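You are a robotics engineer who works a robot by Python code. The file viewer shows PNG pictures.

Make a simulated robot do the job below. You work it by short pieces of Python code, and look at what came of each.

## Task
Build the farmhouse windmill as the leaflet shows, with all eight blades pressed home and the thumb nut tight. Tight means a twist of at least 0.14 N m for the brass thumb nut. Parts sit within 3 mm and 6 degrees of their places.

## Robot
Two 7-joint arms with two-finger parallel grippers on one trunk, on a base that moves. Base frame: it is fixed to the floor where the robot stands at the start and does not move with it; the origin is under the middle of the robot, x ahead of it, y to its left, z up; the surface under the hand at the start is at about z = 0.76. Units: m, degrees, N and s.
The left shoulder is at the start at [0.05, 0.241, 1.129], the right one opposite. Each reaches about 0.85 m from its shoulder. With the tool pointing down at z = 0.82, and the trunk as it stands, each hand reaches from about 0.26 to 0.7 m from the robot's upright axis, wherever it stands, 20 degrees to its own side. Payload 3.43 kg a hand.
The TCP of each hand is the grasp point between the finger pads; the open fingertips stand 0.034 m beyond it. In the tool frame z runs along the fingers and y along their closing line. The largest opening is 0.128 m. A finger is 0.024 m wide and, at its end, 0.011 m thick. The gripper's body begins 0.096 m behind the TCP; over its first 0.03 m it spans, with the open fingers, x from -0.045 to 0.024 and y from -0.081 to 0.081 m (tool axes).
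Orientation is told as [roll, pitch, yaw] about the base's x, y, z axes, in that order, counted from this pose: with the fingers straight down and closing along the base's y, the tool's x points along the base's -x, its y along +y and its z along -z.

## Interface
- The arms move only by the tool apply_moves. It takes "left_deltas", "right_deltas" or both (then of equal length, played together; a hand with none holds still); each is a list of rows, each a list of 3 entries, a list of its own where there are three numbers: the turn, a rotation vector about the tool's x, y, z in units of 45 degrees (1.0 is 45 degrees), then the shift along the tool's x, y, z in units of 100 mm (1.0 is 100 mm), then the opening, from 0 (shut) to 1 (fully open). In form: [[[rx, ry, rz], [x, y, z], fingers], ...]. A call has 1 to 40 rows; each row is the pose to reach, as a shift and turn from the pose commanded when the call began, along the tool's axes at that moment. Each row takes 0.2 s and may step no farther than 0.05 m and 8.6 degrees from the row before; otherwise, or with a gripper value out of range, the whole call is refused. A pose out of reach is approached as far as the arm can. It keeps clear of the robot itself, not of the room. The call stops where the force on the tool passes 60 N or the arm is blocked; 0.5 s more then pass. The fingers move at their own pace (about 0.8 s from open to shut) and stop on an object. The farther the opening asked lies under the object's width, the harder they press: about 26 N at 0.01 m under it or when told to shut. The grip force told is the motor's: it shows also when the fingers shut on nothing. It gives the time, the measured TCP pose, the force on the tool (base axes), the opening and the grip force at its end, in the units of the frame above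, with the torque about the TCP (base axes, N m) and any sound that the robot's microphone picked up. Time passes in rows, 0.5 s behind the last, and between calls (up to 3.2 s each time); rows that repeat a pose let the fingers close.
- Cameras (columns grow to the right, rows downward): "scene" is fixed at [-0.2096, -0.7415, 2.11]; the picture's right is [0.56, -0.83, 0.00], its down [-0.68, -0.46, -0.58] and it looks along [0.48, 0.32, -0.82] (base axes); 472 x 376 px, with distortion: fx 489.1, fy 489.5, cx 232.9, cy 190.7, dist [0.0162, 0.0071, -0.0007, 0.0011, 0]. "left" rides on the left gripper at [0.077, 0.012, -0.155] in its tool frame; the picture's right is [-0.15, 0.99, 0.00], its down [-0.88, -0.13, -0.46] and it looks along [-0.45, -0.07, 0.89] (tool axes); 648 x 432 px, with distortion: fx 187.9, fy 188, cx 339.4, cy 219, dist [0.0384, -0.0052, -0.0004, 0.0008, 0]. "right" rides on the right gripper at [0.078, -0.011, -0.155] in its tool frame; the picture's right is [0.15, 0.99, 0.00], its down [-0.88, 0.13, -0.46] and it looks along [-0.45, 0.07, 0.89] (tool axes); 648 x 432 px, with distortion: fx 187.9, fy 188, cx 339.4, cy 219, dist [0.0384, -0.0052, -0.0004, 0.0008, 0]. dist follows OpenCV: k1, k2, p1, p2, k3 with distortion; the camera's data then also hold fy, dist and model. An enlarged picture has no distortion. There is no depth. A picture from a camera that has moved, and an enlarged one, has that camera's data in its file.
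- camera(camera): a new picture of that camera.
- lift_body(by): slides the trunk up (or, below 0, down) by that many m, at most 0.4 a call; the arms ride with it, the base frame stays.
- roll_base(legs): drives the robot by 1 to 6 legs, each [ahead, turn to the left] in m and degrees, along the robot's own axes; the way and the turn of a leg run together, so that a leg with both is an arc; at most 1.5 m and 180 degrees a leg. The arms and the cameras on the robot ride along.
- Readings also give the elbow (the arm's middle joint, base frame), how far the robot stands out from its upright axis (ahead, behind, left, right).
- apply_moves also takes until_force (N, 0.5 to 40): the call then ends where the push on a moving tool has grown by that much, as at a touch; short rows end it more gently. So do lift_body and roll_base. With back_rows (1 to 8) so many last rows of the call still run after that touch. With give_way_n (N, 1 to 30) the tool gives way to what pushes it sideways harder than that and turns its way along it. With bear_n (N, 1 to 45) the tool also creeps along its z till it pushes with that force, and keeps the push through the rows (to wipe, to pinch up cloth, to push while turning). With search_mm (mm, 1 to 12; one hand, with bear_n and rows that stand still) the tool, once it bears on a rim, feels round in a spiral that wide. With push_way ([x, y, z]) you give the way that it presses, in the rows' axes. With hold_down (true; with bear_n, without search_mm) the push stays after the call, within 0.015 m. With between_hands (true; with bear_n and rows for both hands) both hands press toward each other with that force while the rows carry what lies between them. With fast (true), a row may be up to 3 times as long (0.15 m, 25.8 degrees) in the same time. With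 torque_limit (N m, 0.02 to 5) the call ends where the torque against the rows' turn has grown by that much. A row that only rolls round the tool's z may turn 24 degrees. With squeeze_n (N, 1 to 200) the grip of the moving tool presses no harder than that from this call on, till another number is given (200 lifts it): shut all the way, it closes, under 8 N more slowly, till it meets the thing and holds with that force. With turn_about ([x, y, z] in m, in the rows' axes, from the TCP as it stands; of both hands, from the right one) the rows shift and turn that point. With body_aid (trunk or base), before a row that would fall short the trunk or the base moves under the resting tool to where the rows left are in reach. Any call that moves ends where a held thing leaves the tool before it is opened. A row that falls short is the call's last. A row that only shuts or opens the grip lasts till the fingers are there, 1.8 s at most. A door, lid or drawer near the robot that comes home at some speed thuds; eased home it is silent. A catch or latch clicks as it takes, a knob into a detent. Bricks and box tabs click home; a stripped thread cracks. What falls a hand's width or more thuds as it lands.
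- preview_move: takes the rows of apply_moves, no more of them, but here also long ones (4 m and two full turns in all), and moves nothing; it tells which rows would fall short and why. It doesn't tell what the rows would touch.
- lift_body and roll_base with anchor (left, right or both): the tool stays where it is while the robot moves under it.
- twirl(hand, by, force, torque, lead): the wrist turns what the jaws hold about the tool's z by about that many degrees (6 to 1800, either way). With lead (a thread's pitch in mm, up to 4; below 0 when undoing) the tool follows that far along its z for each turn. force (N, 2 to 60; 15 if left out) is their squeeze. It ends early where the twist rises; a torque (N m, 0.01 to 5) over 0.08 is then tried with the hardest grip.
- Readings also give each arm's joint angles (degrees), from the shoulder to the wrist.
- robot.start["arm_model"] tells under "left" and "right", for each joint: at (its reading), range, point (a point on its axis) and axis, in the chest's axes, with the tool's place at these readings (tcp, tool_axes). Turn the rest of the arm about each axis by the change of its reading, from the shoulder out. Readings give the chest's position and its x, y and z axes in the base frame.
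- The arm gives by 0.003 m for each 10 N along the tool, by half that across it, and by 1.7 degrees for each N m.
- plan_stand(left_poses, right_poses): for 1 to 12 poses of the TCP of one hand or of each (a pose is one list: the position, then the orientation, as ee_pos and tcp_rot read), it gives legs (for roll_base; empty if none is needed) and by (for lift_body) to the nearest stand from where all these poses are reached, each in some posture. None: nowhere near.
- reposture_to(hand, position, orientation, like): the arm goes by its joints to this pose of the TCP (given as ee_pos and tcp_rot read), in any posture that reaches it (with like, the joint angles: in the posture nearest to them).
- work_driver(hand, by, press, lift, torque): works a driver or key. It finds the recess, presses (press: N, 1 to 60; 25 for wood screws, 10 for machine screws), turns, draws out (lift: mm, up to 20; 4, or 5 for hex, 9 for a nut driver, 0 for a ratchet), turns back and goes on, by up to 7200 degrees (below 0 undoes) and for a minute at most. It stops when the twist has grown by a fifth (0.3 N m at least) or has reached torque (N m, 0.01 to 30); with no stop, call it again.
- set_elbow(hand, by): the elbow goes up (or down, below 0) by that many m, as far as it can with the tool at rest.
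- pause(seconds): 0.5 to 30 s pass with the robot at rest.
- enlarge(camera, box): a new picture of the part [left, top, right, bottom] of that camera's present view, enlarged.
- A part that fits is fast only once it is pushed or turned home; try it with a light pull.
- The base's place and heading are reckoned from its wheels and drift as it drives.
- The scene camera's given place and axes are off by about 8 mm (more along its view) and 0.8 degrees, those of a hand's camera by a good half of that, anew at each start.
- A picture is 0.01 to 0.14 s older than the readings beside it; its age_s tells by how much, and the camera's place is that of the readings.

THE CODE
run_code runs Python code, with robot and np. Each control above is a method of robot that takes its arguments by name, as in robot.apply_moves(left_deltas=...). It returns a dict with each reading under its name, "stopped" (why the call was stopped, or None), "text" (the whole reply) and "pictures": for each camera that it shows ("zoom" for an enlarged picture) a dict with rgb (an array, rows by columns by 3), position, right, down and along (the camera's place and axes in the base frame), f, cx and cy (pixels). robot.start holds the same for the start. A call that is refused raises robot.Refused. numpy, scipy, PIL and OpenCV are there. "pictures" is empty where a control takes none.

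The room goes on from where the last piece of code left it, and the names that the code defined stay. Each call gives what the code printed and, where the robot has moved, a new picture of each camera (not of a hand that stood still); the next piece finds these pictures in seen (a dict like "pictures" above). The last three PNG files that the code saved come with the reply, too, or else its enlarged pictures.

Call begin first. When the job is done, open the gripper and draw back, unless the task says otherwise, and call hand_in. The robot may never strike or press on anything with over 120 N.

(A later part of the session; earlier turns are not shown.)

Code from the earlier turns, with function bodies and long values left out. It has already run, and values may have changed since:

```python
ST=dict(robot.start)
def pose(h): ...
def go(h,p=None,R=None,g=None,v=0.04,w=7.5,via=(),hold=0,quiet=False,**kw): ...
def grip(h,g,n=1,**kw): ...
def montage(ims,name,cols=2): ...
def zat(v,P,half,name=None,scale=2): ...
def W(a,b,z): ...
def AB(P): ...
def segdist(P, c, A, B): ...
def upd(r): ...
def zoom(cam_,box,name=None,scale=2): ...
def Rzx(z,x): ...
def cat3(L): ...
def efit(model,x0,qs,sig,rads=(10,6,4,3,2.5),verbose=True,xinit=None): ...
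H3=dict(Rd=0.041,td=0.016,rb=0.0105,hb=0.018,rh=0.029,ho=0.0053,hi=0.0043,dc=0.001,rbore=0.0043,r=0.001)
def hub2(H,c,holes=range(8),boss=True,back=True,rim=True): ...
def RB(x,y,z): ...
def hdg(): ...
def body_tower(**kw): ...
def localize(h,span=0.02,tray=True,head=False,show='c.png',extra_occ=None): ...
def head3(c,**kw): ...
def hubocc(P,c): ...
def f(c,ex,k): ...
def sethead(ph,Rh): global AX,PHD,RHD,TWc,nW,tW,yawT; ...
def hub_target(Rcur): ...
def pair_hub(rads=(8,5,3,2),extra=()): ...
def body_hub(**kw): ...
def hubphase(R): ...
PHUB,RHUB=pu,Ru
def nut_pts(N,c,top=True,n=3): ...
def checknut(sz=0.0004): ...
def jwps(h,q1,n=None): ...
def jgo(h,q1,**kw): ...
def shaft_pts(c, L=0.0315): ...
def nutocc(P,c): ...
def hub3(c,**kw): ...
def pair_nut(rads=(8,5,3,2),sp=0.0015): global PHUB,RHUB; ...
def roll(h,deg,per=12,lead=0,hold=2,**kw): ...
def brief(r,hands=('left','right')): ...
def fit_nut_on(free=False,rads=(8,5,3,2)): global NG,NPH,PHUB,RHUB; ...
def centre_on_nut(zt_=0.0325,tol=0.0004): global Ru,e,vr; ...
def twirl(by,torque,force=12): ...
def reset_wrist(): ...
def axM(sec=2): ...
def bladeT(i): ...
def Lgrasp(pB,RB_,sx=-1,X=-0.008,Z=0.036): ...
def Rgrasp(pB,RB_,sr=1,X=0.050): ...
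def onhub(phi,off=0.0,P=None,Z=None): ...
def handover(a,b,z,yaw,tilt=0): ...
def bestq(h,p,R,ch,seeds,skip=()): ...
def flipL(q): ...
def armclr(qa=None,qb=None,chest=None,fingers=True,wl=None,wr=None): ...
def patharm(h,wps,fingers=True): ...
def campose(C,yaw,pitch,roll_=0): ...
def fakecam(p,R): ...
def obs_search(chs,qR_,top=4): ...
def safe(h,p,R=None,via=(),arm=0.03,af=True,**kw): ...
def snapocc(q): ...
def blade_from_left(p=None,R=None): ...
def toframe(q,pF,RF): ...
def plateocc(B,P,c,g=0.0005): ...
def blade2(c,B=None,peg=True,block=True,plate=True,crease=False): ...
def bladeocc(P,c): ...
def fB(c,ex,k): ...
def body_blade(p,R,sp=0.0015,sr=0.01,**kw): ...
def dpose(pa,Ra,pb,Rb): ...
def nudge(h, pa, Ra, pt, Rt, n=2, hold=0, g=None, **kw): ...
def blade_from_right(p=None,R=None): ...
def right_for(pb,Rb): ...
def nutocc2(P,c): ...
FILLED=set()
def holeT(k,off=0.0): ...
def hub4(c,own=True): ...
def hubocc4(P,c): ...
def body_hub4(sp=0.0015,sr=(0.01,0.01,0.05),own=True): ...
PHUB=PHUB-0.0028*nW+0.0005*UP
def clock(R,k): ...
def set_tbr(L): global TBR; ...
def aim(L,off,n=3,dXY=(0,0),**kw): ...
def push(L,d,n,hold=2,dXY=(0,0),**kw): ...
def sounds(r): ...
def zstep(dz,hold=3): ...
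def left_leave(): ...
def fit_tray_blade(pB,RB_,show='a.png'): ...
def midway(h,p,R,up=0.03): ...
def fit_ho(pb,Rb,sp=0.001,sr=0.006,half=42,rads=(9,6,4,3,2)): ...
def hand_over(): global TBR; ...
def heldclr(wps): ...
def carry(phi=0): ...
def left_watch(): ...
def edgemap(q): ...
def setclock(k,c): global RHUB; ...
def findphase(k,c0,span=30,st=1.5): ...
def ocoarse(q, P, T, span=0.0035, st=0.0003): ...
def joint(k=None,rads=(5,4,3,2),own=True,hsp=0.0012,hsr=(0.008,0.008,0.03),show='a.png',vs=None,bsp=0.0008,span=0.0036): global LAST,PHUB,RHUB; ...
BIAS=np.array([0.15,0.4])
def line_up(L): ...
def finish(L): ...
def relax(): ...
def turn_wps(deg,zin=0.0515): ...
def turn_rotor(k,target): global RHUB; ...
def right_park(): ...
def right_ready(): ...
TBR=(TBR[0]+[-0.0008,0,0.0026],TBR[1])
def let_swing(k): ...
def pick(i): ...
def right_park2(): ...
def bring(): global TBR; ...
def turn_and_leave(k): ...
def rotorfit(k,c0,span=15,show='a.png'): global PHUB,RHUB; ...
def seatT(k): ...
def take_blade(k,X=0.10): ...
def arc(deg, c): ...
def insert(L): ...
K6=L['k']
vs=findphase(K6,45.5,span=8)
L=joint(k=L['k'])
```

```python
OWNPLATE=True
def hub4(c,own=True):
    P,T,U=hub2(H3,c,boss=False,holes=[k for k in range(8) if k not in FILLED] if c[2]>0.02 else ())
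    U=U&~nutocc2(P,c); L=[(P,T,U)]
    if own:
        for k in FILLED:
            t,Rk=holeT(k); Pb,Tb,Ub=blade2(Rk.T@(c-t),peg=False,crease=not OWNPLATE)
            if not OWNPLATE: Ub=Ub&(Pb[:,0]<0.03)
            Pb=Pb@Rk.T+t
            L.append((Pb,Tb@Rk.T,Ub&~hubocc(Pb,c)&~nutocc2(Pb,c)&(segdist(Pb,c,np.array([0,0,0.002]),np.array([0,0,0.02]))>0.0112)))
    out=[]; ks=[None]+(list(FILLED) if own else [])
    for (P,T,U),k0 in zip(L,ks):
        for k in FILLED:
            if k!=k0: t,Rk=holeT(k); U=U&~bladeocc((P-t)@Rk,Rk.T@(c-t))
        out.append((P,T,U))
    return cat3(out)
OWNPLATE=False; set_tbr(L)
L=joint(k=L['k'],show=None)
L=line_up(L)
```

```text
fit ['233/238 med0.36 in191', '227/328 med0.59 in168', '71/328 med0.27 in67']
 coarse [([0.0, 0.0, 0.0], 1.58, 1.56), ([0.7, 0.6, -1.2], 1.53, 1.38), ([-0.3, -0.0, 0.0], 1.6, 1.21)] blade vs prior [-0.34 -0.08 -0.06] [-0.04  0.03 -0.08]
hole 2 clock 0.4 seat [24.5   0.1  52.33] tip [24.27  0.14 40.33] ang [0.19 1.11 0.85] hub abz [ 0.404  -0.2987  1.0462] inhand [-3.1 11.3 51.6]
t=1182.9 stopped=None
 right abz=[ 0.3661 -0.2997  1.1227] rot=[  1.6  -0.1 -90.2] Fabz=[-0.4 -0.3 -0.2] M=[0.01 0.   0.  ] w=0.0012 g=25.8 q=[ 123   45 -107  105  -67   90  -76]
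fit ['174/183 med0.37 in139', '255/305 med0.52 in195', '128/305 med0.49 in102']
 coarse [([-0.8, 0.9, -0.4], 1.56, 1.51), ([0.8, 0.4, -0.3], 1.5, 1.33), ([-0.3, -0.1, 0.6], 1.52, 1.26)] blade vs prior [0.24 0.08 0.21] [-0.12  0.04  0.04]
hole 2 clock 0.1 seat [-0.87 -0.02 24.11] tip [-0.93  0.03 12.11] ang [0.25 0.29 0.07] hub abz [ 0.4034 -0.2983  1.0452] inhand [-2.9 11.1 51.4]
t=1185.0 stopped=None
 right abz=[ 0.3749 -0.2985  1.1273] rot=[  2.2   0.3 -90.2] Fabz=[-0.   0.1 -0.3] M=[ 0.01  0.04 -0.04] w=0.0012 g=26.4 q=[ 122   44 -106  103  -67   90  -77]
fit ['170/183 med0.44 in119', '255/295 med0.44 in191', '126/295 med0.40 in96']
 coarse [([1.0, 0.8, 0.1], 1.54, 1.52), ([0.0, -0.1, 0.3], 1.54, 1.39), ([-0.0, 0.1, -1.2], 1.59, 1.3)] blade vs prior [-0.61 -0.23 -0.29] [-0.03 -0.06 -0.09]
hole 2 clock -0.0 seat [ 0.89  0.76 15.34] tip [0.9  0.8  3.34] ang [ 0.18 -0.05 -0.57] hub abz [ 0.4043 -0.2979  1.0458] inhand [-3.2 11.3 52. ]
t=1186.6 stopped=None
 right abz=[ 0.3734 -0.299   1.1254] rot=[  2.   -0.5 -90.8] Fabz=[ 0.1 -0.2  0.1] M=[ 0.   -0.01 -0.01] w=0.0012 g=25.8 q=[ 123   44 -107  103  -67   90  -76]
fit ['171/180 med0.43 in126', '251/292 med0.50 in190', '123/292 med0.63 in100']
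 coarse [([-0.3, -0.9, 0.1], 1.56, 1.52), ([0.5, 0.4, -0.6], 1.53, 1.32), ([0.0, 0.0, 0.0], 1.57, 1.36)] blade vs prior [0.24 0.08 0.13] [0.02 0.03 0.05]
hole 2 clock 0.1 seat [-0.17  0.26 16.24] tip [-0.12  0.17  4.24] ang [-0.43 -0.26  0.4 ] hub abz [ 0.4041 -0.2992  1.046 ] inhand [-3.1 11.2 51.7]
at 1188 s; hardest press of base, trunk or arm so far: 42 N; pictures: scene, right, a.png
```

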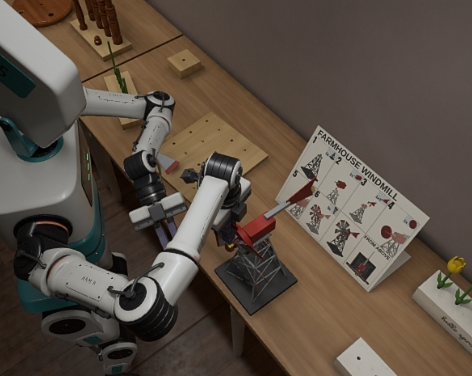

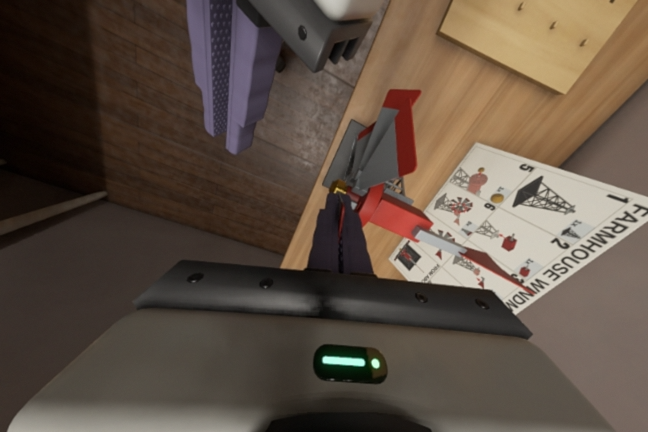

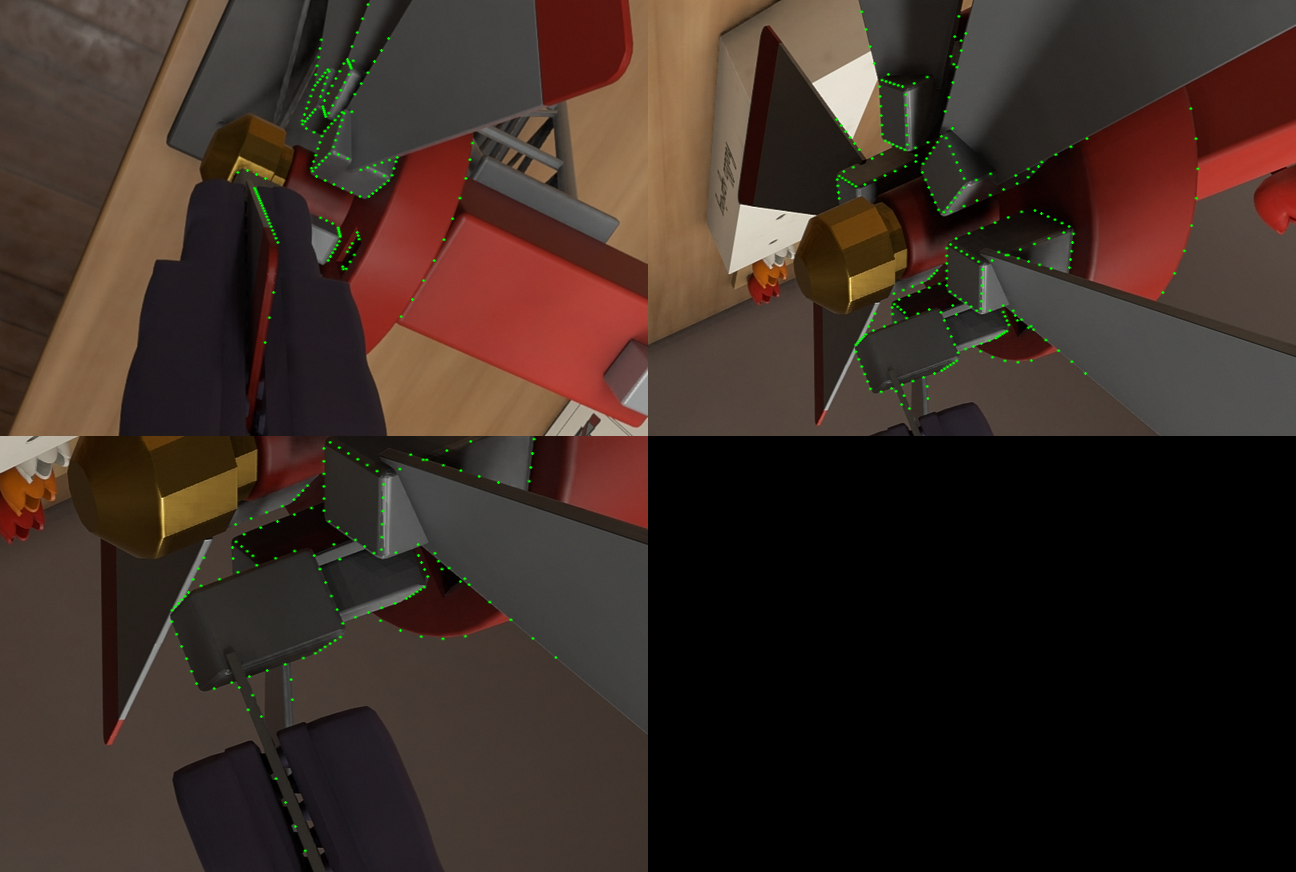

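```python
L=insert(L); K7=L['k']; FILLED.add(K7); relax()
turn_rotor(K7,42)
grip('right',0.47,1)
p0,R0_=pose('right'); go('right',p0-0.04*R0_[:,2],R0_,v=0.02)
upd(robot.pause(seconds=2))
arc(42,PHUB)
p0,R0_=pose('right'); go('right',p0-0.055*R0_[:,2],R0_,v=0.02)
right_park2()
ims=[]
for i in range(2):
    ims.append(np.asarray(zoom('left',[400,0,640,250])['rgb'])); robot.pause(seconds=2)
montage(ims,'b.png',cols=2)
```

```text
t=1190.4 stopped=stopped in row 11 (right hand): the force on the tool changed by as much as was asked; the commanded pose now lies on the row's line, as far along as the tool got
 right abz=[ 0.3827 -0.2983  1.1254] rot=[  1.8  -0.6 -90.9] Fabz=[ 1.   0.2 -1. ] M=[-0.02 -0.05  0.01] w=0.0012 g=25.9 q=[ 122   43 -106  101  -67   90  -76]
  | stopped in row 11 (right hand): the force on the tool changed by as much as was asked; the commanded pose now lies on the row's line, as far along as the tool got
   F in hole axes [-1.   0.2 -1. ]
fit ['144/160 med0.39 in115', '229/269 med0.46 in168', '111/269 med0.38 in84']
 coarse [([0.4, 1.3, -0.2], 1.54, 1.52), ([0.2, 0.3, -0.6], 1.51, 1.32), ([0.3, 0.1, -0.0], 1.6, 1.31)] blade vs prior [0.29 0.07 0.09] [-0.13  0.01 -0.05]
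hole 2 clock -0.2 seat [0.25 0.43 7.68] tip [ 0.21  0.34 -4.32] ang [-0.43  0.2  -0.06] hub abz [ 0.4044 -0.2985  1.0462] inhand [-3.  11.2 51.4]
  dz -1.5 F [-0.3  0.1 -0.6] [ 0.3842 -0.2984  1.1262] [] 
  dz -1.5 F [-1.6  0.3  0.1] [ 0.3854 -0.3006  1.1266] [] 
  dz -1.5 F [-0.9  0.4  0. ] [ 0.3878 -0.2993  1.1264] [] 
  dz -1.5 F [-0.4 -0.1 -0.1] [ 0.3888 -0.2991  1.1266] [] 
  dz -1.5 F [-1.  -0.5 -0.3] [ 0.3906 -0.2991  1.1269] ['heard: snap'] 
  dz -1.5 F [-0.3  0.3  1. ] [ 0.3913 -0.2991  1.1266] [] 
  dz -1.5 F [-1.1  0.4  3.2] [ 0.3923 -0.2996  1.1267] [] 
  dz -1.5 F [ 0.7 -0.5  4.6] [ 0.3927 -0.2994  1.1269] [] 
snap True
  dz 1.2 F [-0.5 -1.3  3.1] [ 0.3924 -0.2993  1.1268] [] 
  dz 1.2 F [-0.1 -1.   2.9] [ 0.3923 -0.2992  1.1267] [] 
  dz 1.2 F [ 0.9 -0.8  2. ] [ 0.3912 -0.2986  1.1249] [] 
  dz 1.2 F [-0.4 -0.3  0.6] [ 0.3908 -0.2988  1.1248] [] 
  dz 1.2 F [-0.7  0.1 -1. ] [ 0.3887 -0.2991  1.1259] [] 
  dz 1.2 F [-0.3  0.5 -2.8] [ 0.3884 -0.2992  1.1258] [] 
fit ['144/163 med0.24 in119', '246/284 med0.45 in178', '129/284 med0.41 in95']
 coarse [([-1.6, 0.8, -0.5], 1.53, 1.49), ([0.6, 0.2, -0.0], 1.48, 1.33), ([0.0, -0.0, 0.3], 1.6, 1.38)] blade vs prior [0.32 0.11 0.01] [-0.13 -0.04 -0.07]
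hole 2 clock 0.6 seat [-0.1   0.44  0.06] tip [ -0.15   0.35 -11.94] ang [-0.45  0.23  0.72] hub abz [ 0.403  -0.2978  1.0455] inhand [-3.  11.2 51.4]
  dz -1.8 F [-0.1 -0.1 -1. ] [ 0.3887 -0.2992  1.1258] [] 
  F [-0.   0.1 -0.3]
turned [-1.2  0.2 -0. ] [ 116.   48. -103.   93.  -60.   89.  -88.] None []
turned [-1.6 -1.  -0.1] [ 110.   52. -100.   84.  -52.   90.  -99.] None []
t=1210.7 stopped=None
 right abz=[ 0.3886 -0.3359  1.1182] rot=[ 11.2  25.6 -87.7] Fabz=[-0.5  0.7  0.2] M=[-0.01  0.1   0.01] w=0.0012 g=26.1 q=[ 110   52 -100   84  -52   90  -99]
turned [-0.5 -0.7  0.3] [ 103.   53.  -99.   74.  -42.   93. -109.] None []
t=1213.5 stopped=None
 right abz=[ 0.3901 -0.3523  1.105 ] rot=[ 17.6  38.3 -83.8] Fabz=[ 0.2  1.1 -0.2] M=[-0.01 -0.01 -0.01] w=0.0602 g=0.1 q=[ 102   53  -99   74  -41   93 -110]
t=1214.5 stopped=None
 right abz=[ 0.3882 -0.3782  1.1349] rot=[ 17.6  38.3 -83.8] Fabz=[0.1 0.  0. ] M=[ 0.01  0.04 -0.02] w=0.0602 g=0.2 q=[ 105   51  -98   66  -41  100 -111]
t=1220.6 stopped=None
 right abz=[ 0.3873 -0.2967  1.167 ] rot=[  1.8  -1.1 -91.1] Fabz=[-0.5 -0.3  0. ] M=[ 0.03 -0.02  0.04] w=0.0602 g=0.0 q=[ 125   40 -104   96  -65   95  -77]
t=1221.7 stopped=None
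 right abz=[ 0.3852 -0.2966  1.2229] rot=[  1.7  -1.  -91. ] Fabz=[-0.3 -0.1 -1.1] M=[0.02 0.04 0.  ] w=0.0602 g=0.0 q=[ 129   38 -102   90  -61  101  -80]
t=1223.4 stopped=None
 right abz=[ 0.3462 -0.2971  1.2261] rot=[  1.8  -1.1 -91.1] Fabz=[ 0.4 -0.2  0.2] M=[0.02 0.01 0.  ] w=0.0196 g=0.1 q=[ 132   44 -100   98  -59  103  -76]
at 1228 s; hardest press of base, trunk or arm so far: 42 N; pictures: scene, right, a.png, b.png
```

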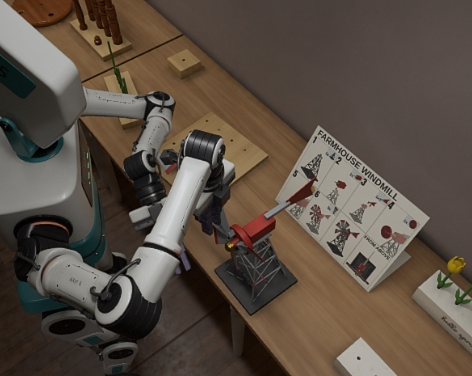

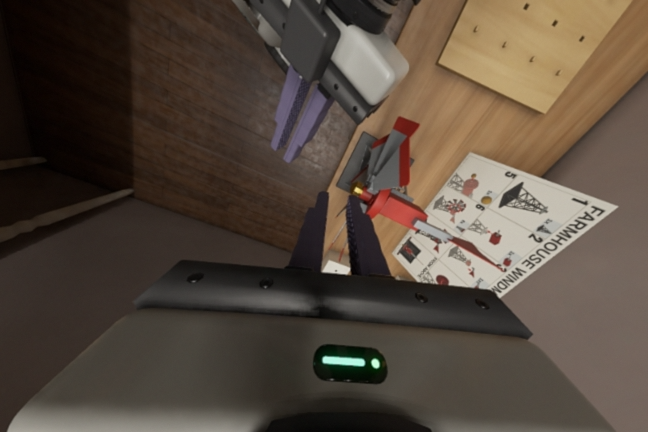

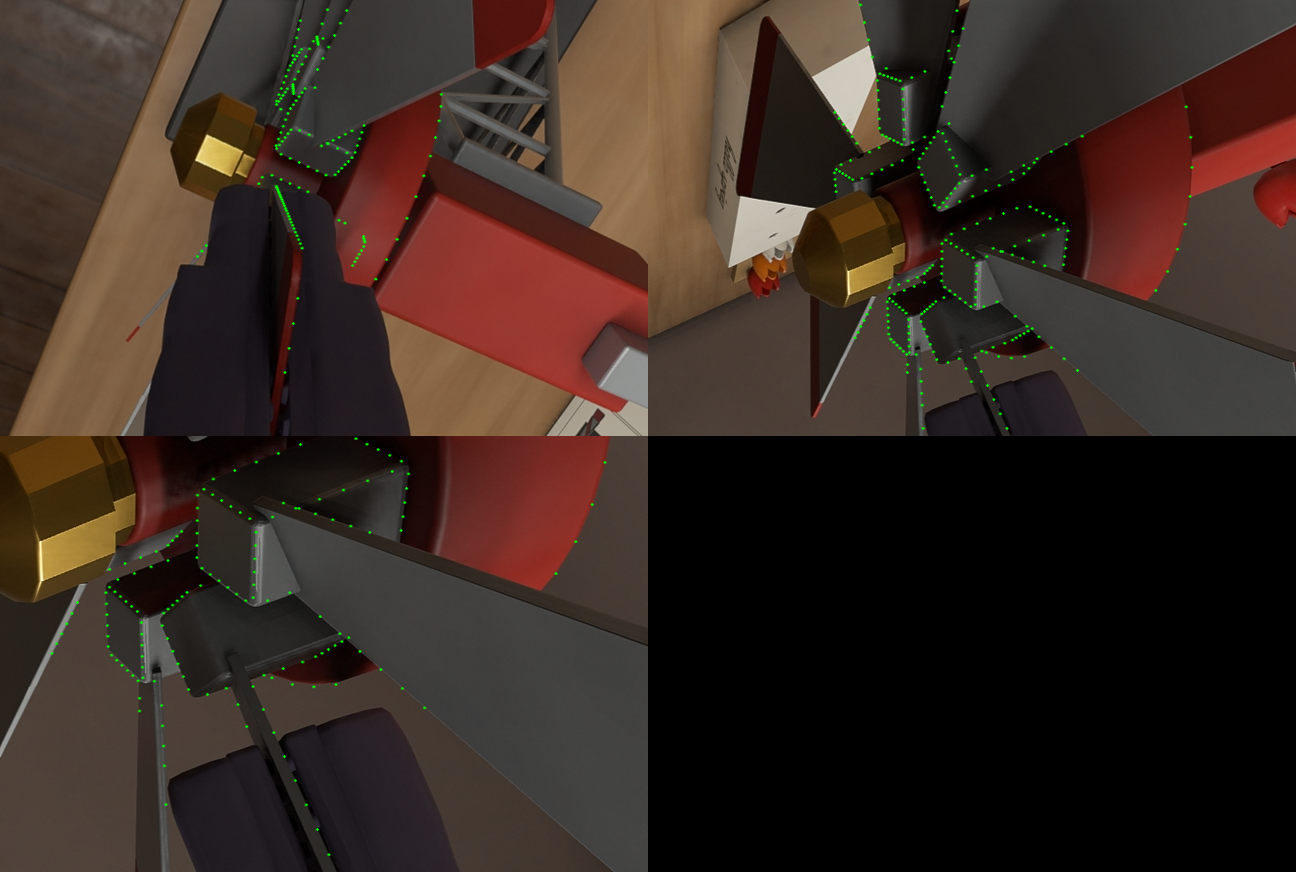

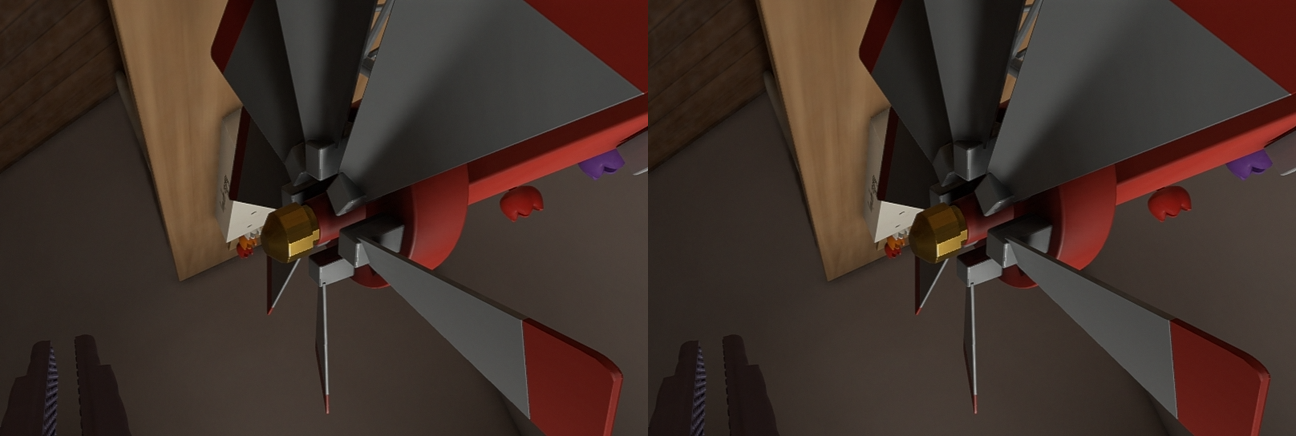

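```python
OWNPLATE=True
rotorfit(K7,182,span=16,show='b.png')
left_leave(); pick(0)
```

```text
phase of 2 184.0 score 54.0 median 32.7
fit ['364/391 med0.33 in317', '330/561 med0.39 in244']
hub [ 0.4038 -0.2984  1.0456] axis [-0.999  0.019 -0.035] [(0, -85.7), (1, -130.8), (2, -175.9), (3, 139.1), (4, 94.3), (5, 49.2), (7, -40.9)]
fit ['95/95 med0.33 in76', '51/95 med0.47 in37']
blade vs map [-0.53  1.5  -0.67] [ 0.04  0.03 -0.63]
fit ['72/72 med0.34 in58', '42/72 med0.44 in33']
tool off [-0.42 -1.31 -3.  ] [ 0.19  0.07 -0.24]
fit ['76/76 med0.30 in62', '45/76 med0.43 in36']
tool off [ 0.79  0.7  -1.15] [0.23 0.07 0.29]
t=1239.5 stopped=None
 left abz=[0.4904 0.2846 0.815 ] rot=[   0.2   -0.2 -102.5] Fabz=[-1.6 -0.2  0.6] M=[ 0.03  0.05 -0.02] w=0.0121 g=25.7 q=[ 35  83 -68 122  66 -66 -17]
t=1241.0 stopped=None
 left abz=[0.4904 0.2851 0.837 ] rot=[   0.2   -0.4 -102.6] Fabz=[ 1.1 -0.4 -0.7] M=[ 0.01 -0.01  0.03] w=0.0121 g=26.2 q=[ 37  85 -67 124  68 -68 -18]
at 1242 s; hardest press of base, trunk or arm so far: 42 N; pictures: scene, left, b.png, a.png
```

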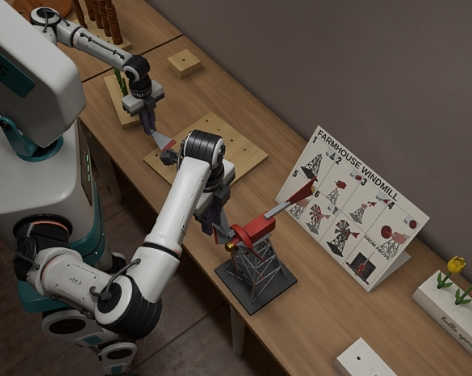

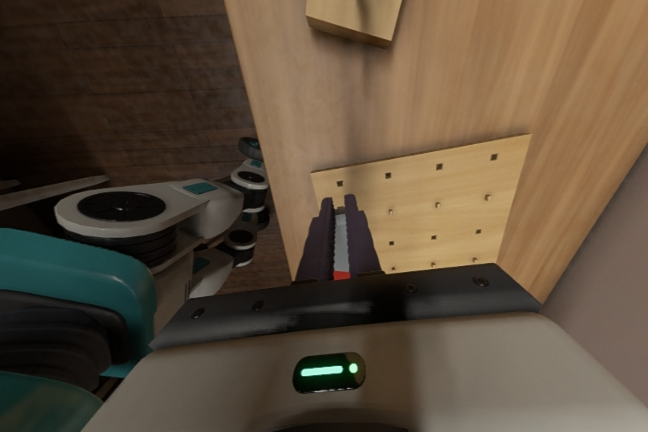

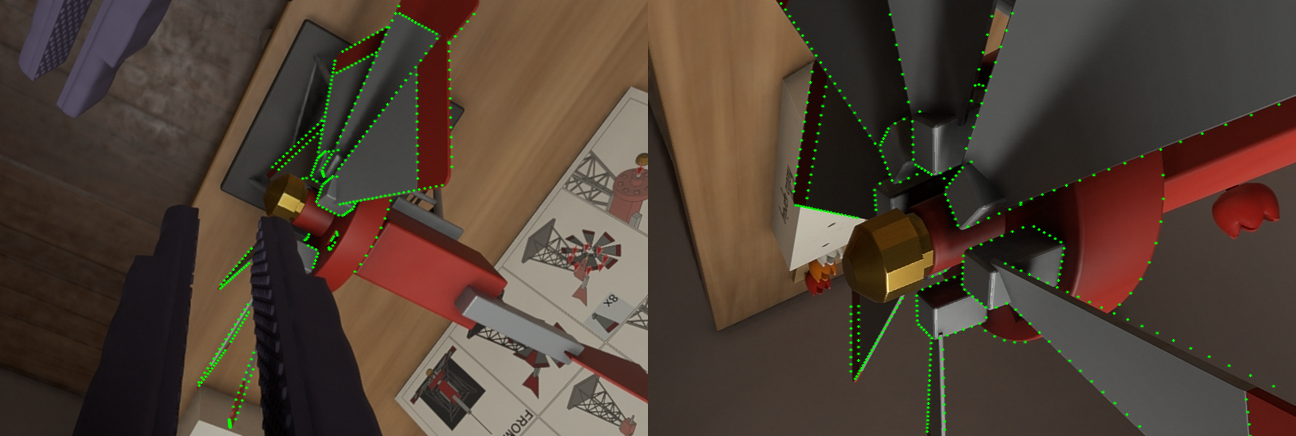

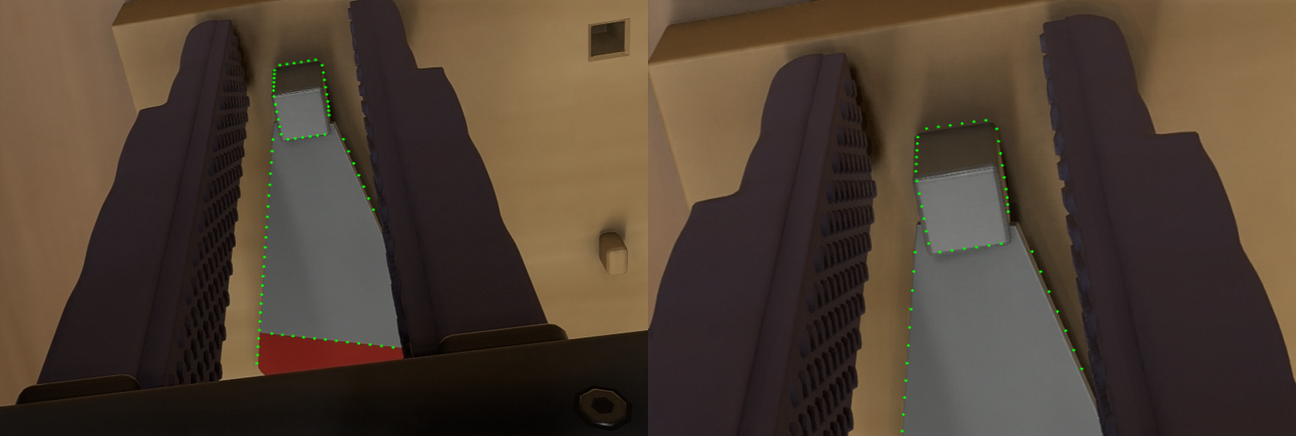

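```python
bring()
assert ST['right_grasp_force']>20
TBR=(TBR[0]-[-0.0003,0,0.001],TBR[1])
vs=findphase(K7,184,span=8)
L=joint(vs=vs); OWNPLATE=False; L=joint(k=L['k'])
assert abs(clock(RHUB,L['k']))<10 and efit.inl>0.3
L=line_up(L)
```

```text
t=1246.1 stopped=None
 right abz=[ 0.4943 -0.0879  1.1897] rot=[-33.8  10.  162.3] Fabz=[ 0.2 -0.3 -1. ] M=[0.05 0.02 0.  ] w=0.0257 g=0.1 q=[ 126   20 -113   82  -28   63   19]
  forecast (0.022, 'rotor', 45) now (0.093, 'rotor', 24)
fit ['107/109 med0.17 in99']
blade vs left hand [-1.14 -0.19 -0.14] [-0.4   0.66  0.22]
fit ['76/87 med0.24 in74']
right tool off [ 1.65  0.37 -6.5 ] [ 0.1   0.27 -0.52]
fit ['74/84 med0.21 in72']
right tool off [-0.44  0.06  0.9 ] [-0.05  0.02  0.24]
fit ['75/85 med0.25 in71']
right tool off [-0.06 -0.41 -0.16] [-0.06  0.02  0.26]
t=1255.6 stopped=None
 right abz=[ 0.516  -0.0104  1.0792] rot=[-34.5   9.8 161.8] Fabz=[-0.2 -0.4 -0.1] M=[-0.07  0.01 -0.05] w=0.0012 g=26.0 q=[ 116    8 -117   84  -32   46   22]
t=1256.6 stopped=None
 left abz=[0.5289 0.0468 1.0427] rot=[   0.   -54.7 -122.8] Fabz=[ 0.8 -1.  -0.4] M=[-0.01  0.02  0.04] w=0.0322 g=0.0 q=[ 48  69 -48 111 120 -59 -54]
TBR [-3.6099 11.4127 51.1721]
held (0.016, 'rotor') ((0.024, 'rotor', 39), np.float64(5.789589935505559e-16), array([ 128.0907,   48.4203, -107.7643,  108.4651,  -63.3669,   92.9616,  -75.432 ])) (0.061, 0.099)
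t=1262.5 stopped=None
 right abz=[ 0.3334 -0.2958  1.1494] rot=[  0.4  -0.4 -90.5] Fabz=[-0.   0.1 -0.4] M=[-0.01 -0.03  0.  ] w=0.0012 g=25.6 q=[ 129   48 -108  109  -63   93  -75]
  forecast (0.024, 'rotor', 39) now (0.028, 'rotor', 39)
t=1265.4 stopped=None
 left abz=[ 0.2544 -0.2603  1.0796] rot=[  20.8  -54.2 -143.3] Fabz=[0.3 0.2 0.5] M=[-0.02 -0.01  0.02] w=0.0127 g=0.1 q=[ 64   4 -74 119  44 -65  18]
  forecast (0.038, 'rotor', 24) now (0.038, 'rotor', 24)
phase of 2 183.5 score 56.7 median 34.7
fit ['241/339 med0.33 in205', '289/624 med0.44 in213', '121/624 med0.27 in115']
 coarse [([-0.2, -0.6, 0.0], 1.53, 1.52), ([0.2, 0.2, -0.3], 1.52, 1.33), ([0.0, 0.0, 0.6], 1.6, 1.23)] blade vs prior [-0.53 -0.21 -0.06] [ 0.09  0.15 -0.33]
hole 6 clock 3.9 seat [25.21  5.01 56.86] tip [24.85  5.07 44.86] ang [0.36 1.68 4.06] hub abz [ 0.4039 -0.2979  1.0445] inhand [-4.1 11.4 52.7]
fit ['247/253 med0.45 in203', '247/343 med0.63 in168', '67/343 med0.22 in64']
 coarse [([-0.5, 0.3, -0.3], 1.59, 1.54), ([0.4, -0.1, 0.9], 1.48, 1.36), ([-0.3, -0.0, -0.6], 1.6, 1.26)] blade vs prior [0.14 0.01 0.14] [-0.01  0.17 -0.35]
hole 6 clock 3.9 seat [25.    4.94 56.89] tip [24.71  4.96 44.89] ang [0.19 1.37 4.05] hub abz [ 0.4034 -0.2976  1.0451] inhand [-3.9 11.3 52. ]
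t=1269.5 stopped=None
 right abz=[ 0.3662 -0.3047  1.1219] rot=[  3.1   3.  -90.4] Fabz=[ 0.8 -0.6 -0.2] M=[ 0.   -0.01  0.01] w=0.0012 g=25.7 q=[ 124   47 -109  104  -64   88  -79]
fit ['181/187 med0.42 in139', '272/326 med0.47 in190', '132/326 med0.44 in102']
 coarse [([-0.8, -0.3, -0.2], 1.58, 1.53), ([0.9, 0.3, 0.3], 1.51, 1.33), ([-0.6, -0.2, 0.3], 1.54, 1.38)] blade vs prior [0.14 0.08 0.11] [-0.13  0.02 -0.04]
hole 6 clock 4.0 seat [-1.56 -0.6  23.05] tip [-1.54 -0.59 11.05] ang [ 0.08 -0.06  0.02] hub abz [ 0.4031 -0.2979  1.0449] inhand [-3.8 11.2 51.9]
t=1271.6 stopped=None
 right abz=[ 0.3741 -0.3032  1.1259] rot=[  3.1   3.  -90.4] Fabz=[0.4 0.2 0.7] M=[-0.01 -0.02  0.04] w=0.0012 g=25.9 q=[ 123   46 -109  102  -64   88  -80]
fit ['174/182 med0.45 in124', '268/315 med0.59 in179', '125/315 med0.54 in88']
 coarse [([-0.6, -0.4, -0.1], 1.58, 1.54), ([0.9, 0.3, 0.3], 1.49, 1.32), ([0.3, 0.1, -0.9], 1.53, 1.3)] blade vs prior [-0.07 -0.03 -0.08] [ 0.1  -0.   -0.01]
hole 6 clock 4.1 seat [ 0.33  0.37 14.28] tip [0.33 0.49 2.28] ang [ 0.58 -0.01  0.15] hub abz [ 0.4024 -0.2984  1.0457] inhand [-3.8 11.3 52. ]
at 1273 s; hardest press of base, trunk or arm so far: 42 N; pictures: scene, right, left, a.png
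```

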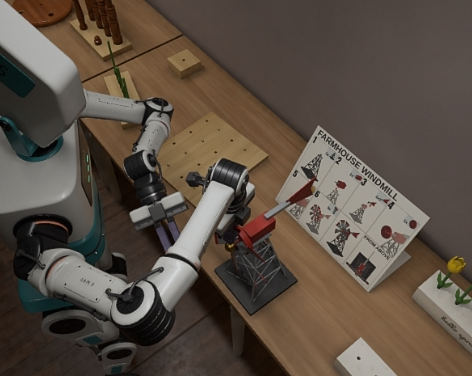

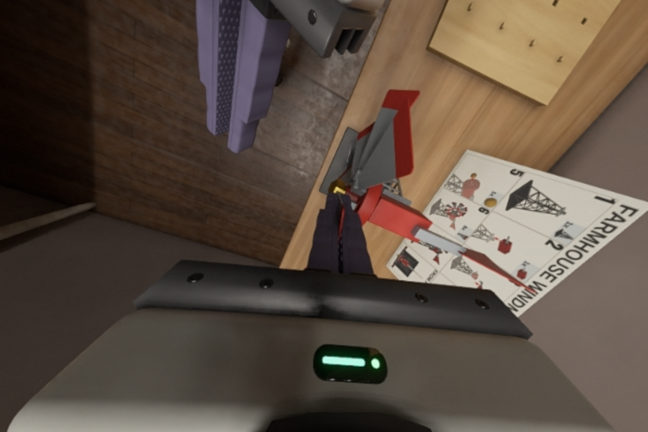

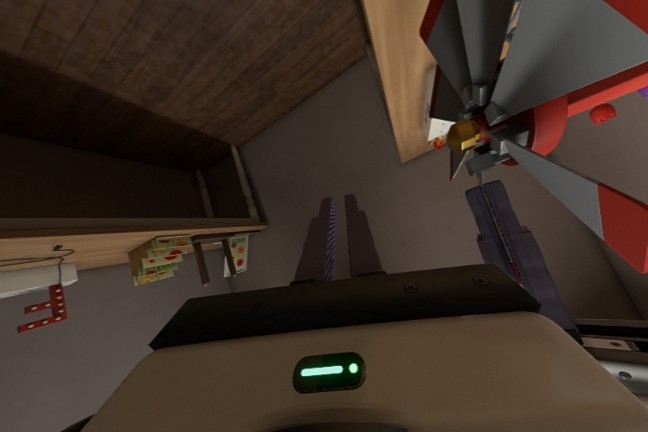

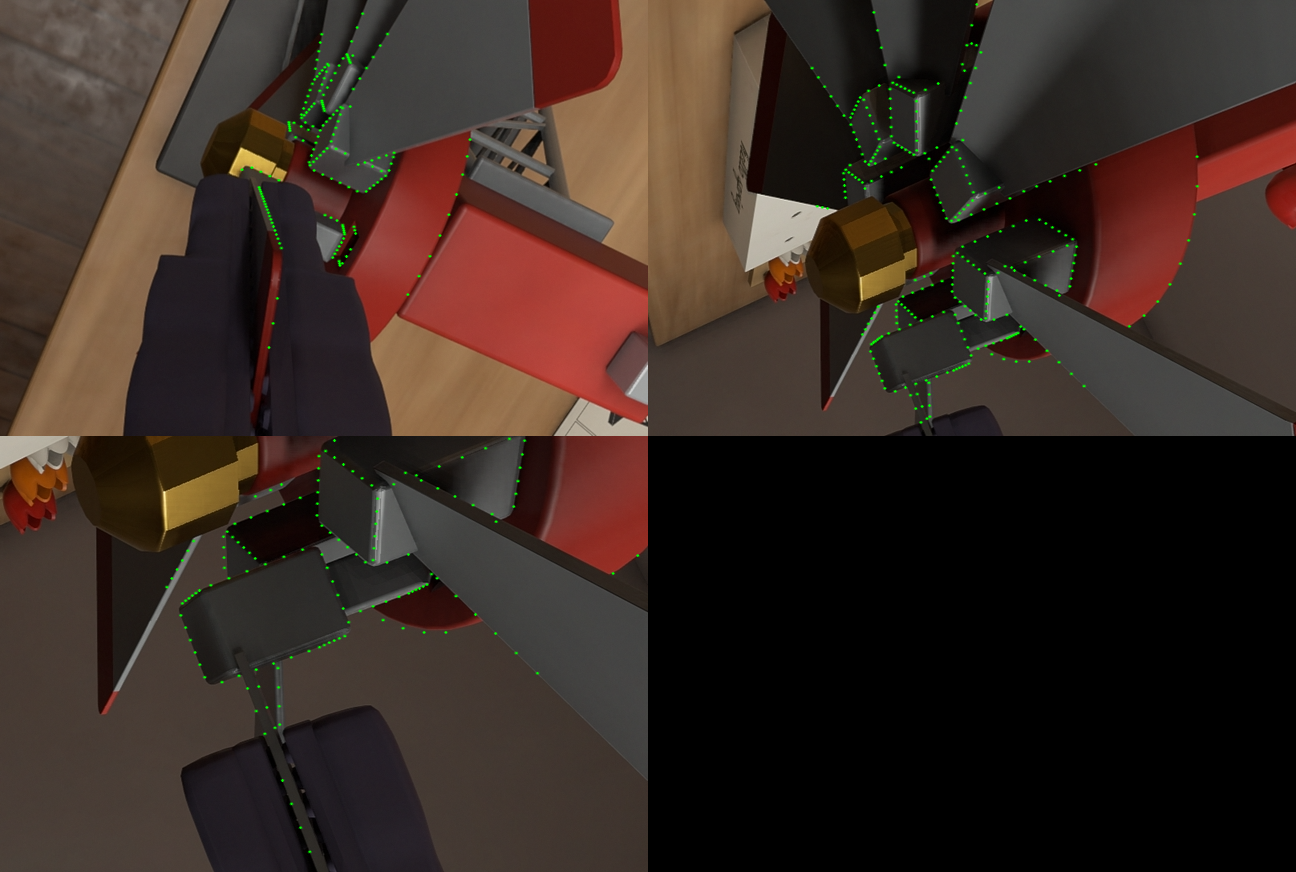

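```python
set_tbr(L); L=joint(k=L['k'],own=False,hsp=0.0007,hsr=(0.003,0.003,0.004),rads=(6,5,3,2))
```

```text
fit ['58/60 med0.36 in42', '62/79 med0.14 in57', '62/79 med0.24 in52']
 coarse [([1.9, -0.5, 0.8], 1.6, 1.6), ([-0.1, 0.1, -1.2], 1.6, 1.56), ([1.2, 0.3, 0.6], 1.55, 1.27)] blade vs prior [0.57 0.18 0.2 ] [-0.14  0.01  0.01]
hole 6 clock 4.1 seat [ 0.49  2.74 16.26] tip [0.5  2.82 4.26] ang [ 0.35 -0.03  0.18] hub abz [ 0.4041 -0.3007  1.0461] inhand [-3.6 11.1 51.4]
at 1274 s; hardest press of base, trunk or arm so far: 42 N; pictures: scene, a.png
```

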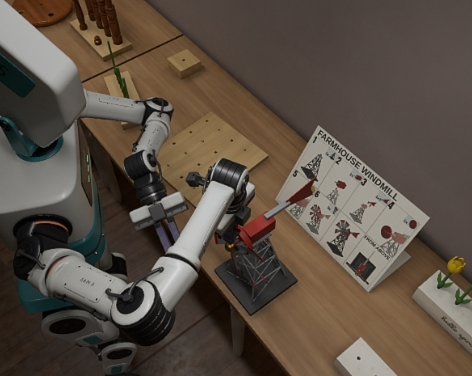

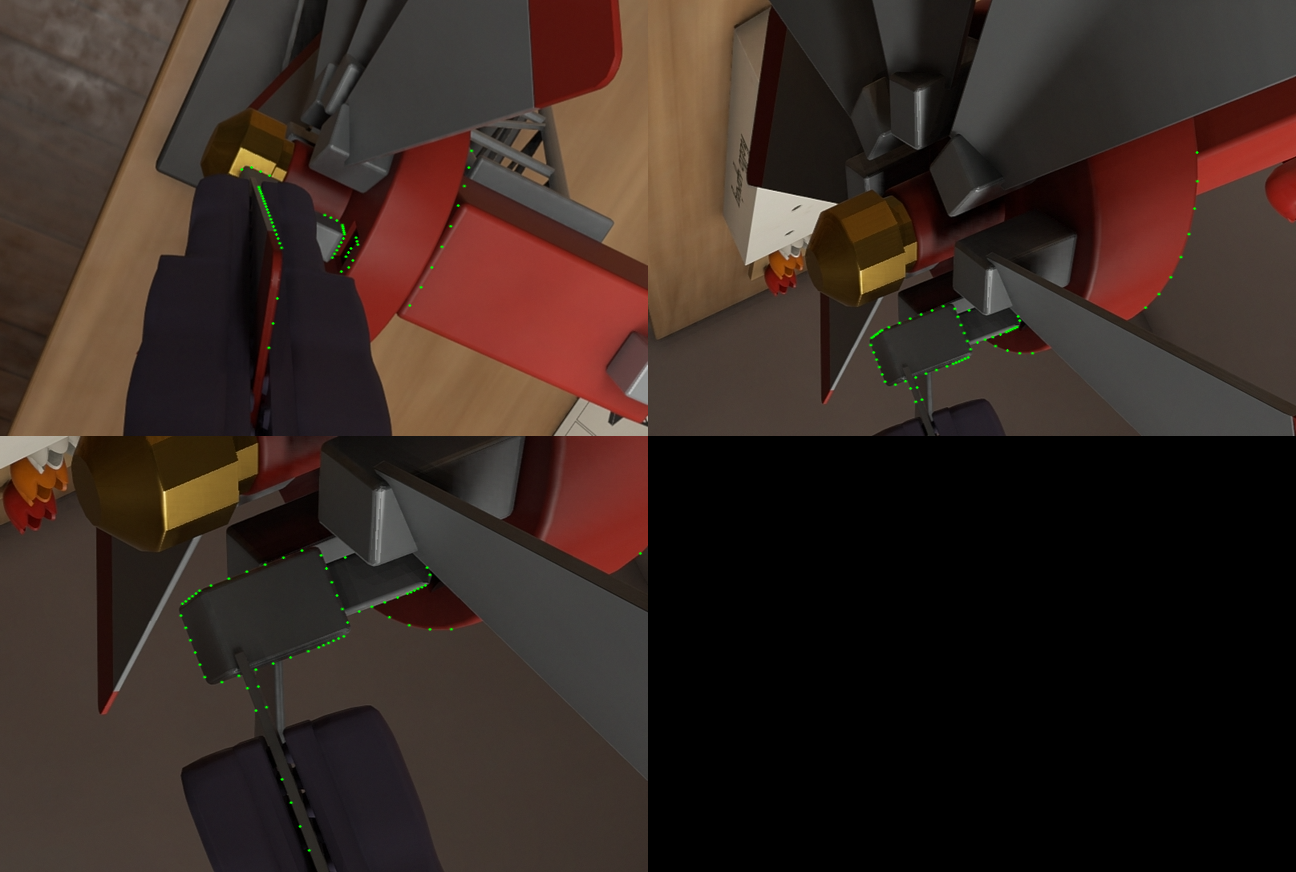

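```python
PHUB=W(0.4028,-0.2984,1.0454); OWNPLATE=True
L=joint(k=6)
OWNPLATE=False
L=joint(k=6)
zat(L['v'],L['B'][0],18,'z1.png');
```

```text
fit ['183/308 med0.35 in135', '308/563 med0.43 in231', '160/563 med0.58 in117']
 coarse [([-0.3, -0.6, -0.1], 1.58, 1.49), ([1.1, 0.5, -0.3], 1.38, 1.22), ([0.0, 0.0, 0.0], 1.55, 1.28)] blade vs prior [-0.78 -0.26 -0.15] [ 0.02  0.01 -0.  ]
hole 6 clock 4.1 seat [ 0.41  0.47 14.64] tip [0.41 0.48 2.64] ang [0.04 0.01 0.21] hub abz [ 0.4029 -0.2987  1.0449] inhand [-4.1 11.3 52.7]
fit ['173/183 med0.44 in125', '271/316 med0.58 in179', '125/316 med0.47 in85']
 coarse [([-0.2, -0.3, 0.0], 1.57, 1.53), ([1.1, 0.4, -0.0], 1.45, 1.29), ([-0.3, -0.1, -0.3], 1.55, 1.29)] blade vs prior [ 0.08  0.02 -0.  ] [-0.   -0.02  0.02]
hole 6 clock 4.0 seat [ 0.33  0.36 14.26] tip [0.34 0.46 2.26] ang [ 0.52 -0.03  0.15] hub abz [ 0.4024 -0.2985  1.0458] inhand [-3.8 11.3 51.9]
at 1276 s; hardest press of base, trunk or arm so far: 42 N; pictures: scene, a.png, z1.png
```

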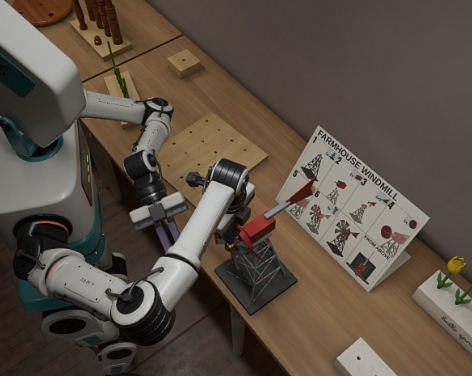

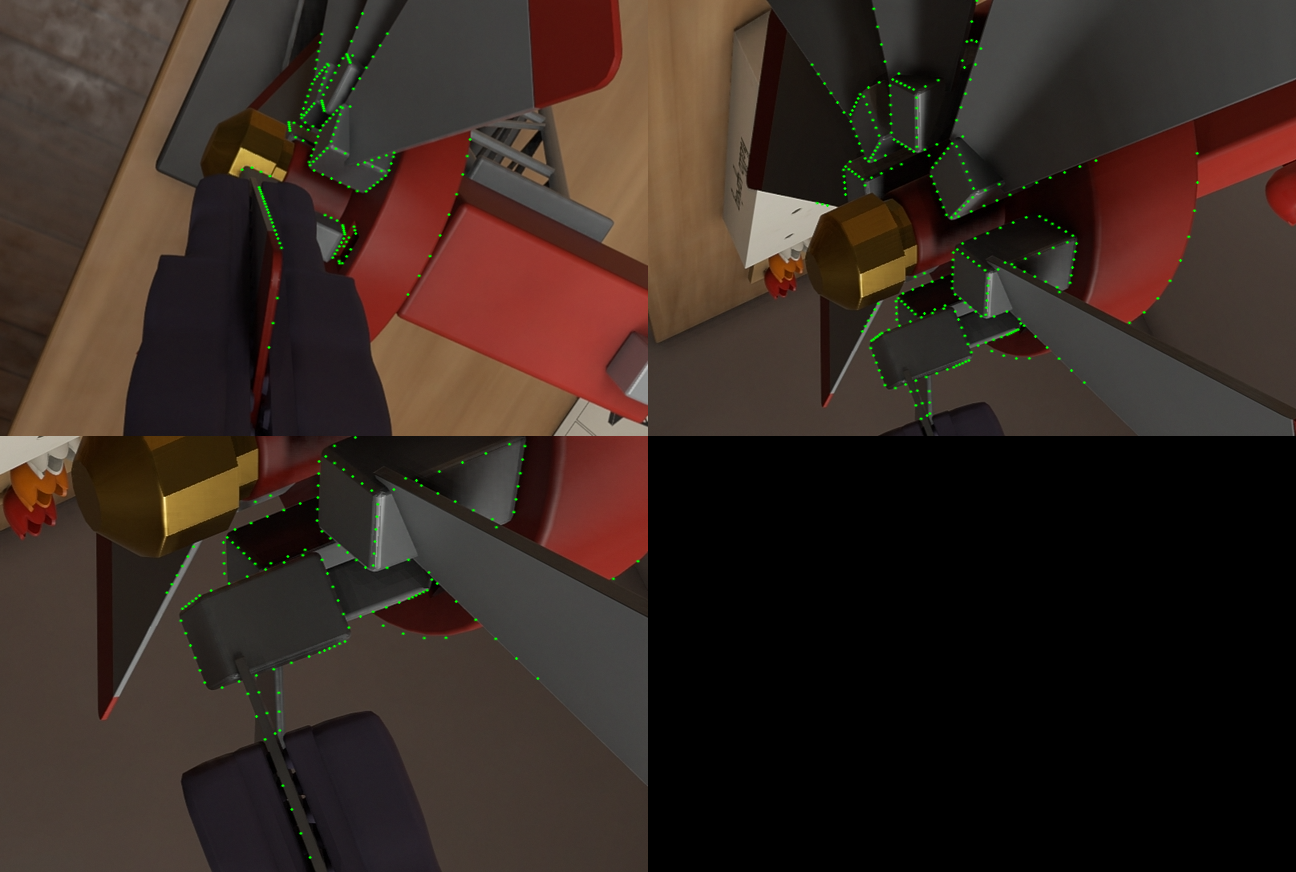

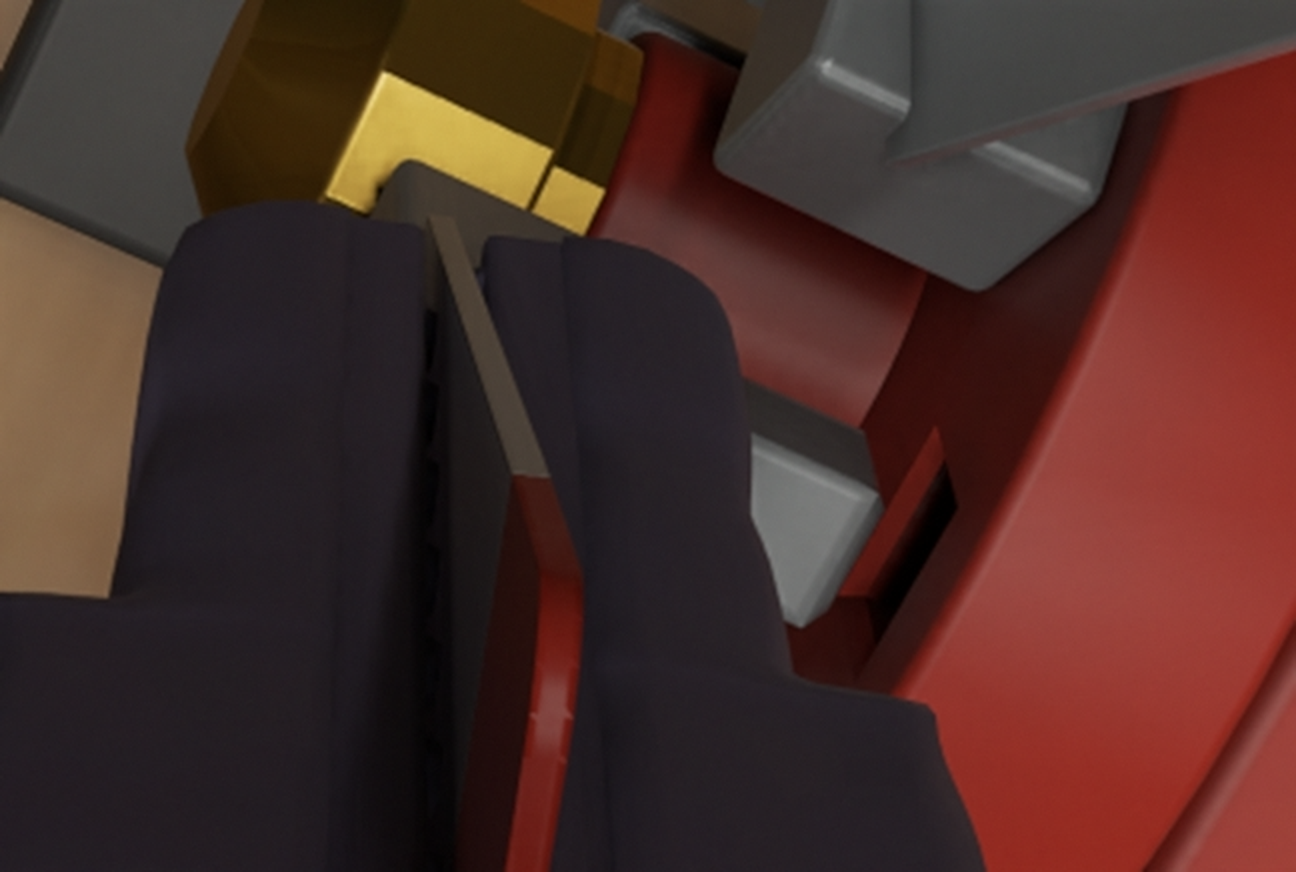

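```python
L['tip'][0]+=0.25
L=insert(L); K8=L['k']; FILLED.add(K8); relax()
print(clock(RHUB,K8))
```

```text
t=1278.2 stopped=None
 right abz=[ 0.3817 -0.3028  1.1256] rot=[  3.1   3.  -90.4] Fabz=[-1.3  0.7  1.4] M=[ 0.05 -0.02  0.01] w=0.0012 g=25.9 q=[ 123   45 -108  100  -64   88  -80]
   F in hole axes [ 1.  -0.1  0.5]
fit ['152/165 med0.44 in133', '259/295 med0.59 in174', '119/295 med0.43 in82']
 coarse [([0.4, 0.1, 0.1], 1.57, 1.52), ([0.5, 0.4, -0.9], 1.52, 1.35), ([0.0, -0.0, 0.3], 1.6, 1.35)] blade vs prior [0.48 0.12 0.16] [-0.17  0.02 -0.03]
hole 6 clock 4.6 seat [-0.46  0.09  6.86] tip [-0.51  0.19 -5.14] ang [0.48 0.24 0.65] hub abz [ 0.4028 -0.2981  1.0466] inhand [-3.6 11.2 51.4]
  dz -1.5 F [ 0.8 -0.5  0.5] [ 0.3838 -0.3043  1.1254] [] 
  dz -1.5 F [ 0.6 -0.2  0.2] [ 0.385  -0.3036  1.1247] [] 
  dz -1.5 F [0.4 0.2 0.2] [ 0.386  -0.3022  1.1254] [] 
  dz -1.5 F [0.2 0.6 0.2] [ 0.3879 -0.3039  1.1251] [] 
  dz -1.5 F [ 0.8 -0.3  0.2] [ 0.3887 -0.3033  1.1269] ['heard: snap'] 
  dz -1.5 F [0.5 0.6 1.9] [ 0.3913 -0.304   1.1263] [] 
  dz -1.5 F [1.1 0.5 3.3] [ 0.3915 -0.3033  1.1257] [] 
  dz -1.5 F [3.9 0.3 5.6] [ 0.392  -0.3032  1.1259] [] 
snap True
  dz 1.2 F [2.7 0.  4.3] [ 0.3918 -0.3033  1.1258] [] 
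  dz 1.2 F [ 2.5 -0.5  3. ] [ 0.3913 -0.3034  1.1256] [] 
  dz 1.2 F [1.5 0.4 1.8] [ 0.3911 -0.3037  1.1258] [] 
  dz 1.2 F [-0.2 -0.8 -0.3] [ 0.3909 -0.3045  1.1263] [] 
  dz 1.2 F [ 1.5 -0.7 -1. ] [ 0.3905 -0.3043  1.1261] [] 
  dz 1.2 F [-0.1 -0.1 -3. ] [ 0.3884 -0.3047  1.1266] [] 
fit ['149/169 med0.34 in125', '265/309 med0.57 in169', '134/309 med0.41 in90']
 coarse [([-0.2, -0.2, 0.0], 1.55, 1.49), ([0.7, 0.7, -1.8], 1.48, 1.27), ([0.0, -0.0, 0.6], 1.57, 1.4)] blade vs prior [0.38 0.13 0.09] [-0.32 -0.06 -0.1 ]
hole 6 clock 4.3 seat [-0.11  0.22 -0.01] tip [ -0.13   0.14 -12.01] ang [-0.37  0.09 -0.13] hub abz [ 0.403  -0.298   1.0465] inhand [-3.6 11.2 51.5]
  dz -1.8 F [ 1.  -1.6  0.1] [ 0.3887 -0.3021  1.1261] [] 
  F [ 0.8 -0.9  0.4]
4.271008518502402
at 1295 s; hardest press of base, trunk or arm so far: 42 N; pictures: scene, right, a.png
```

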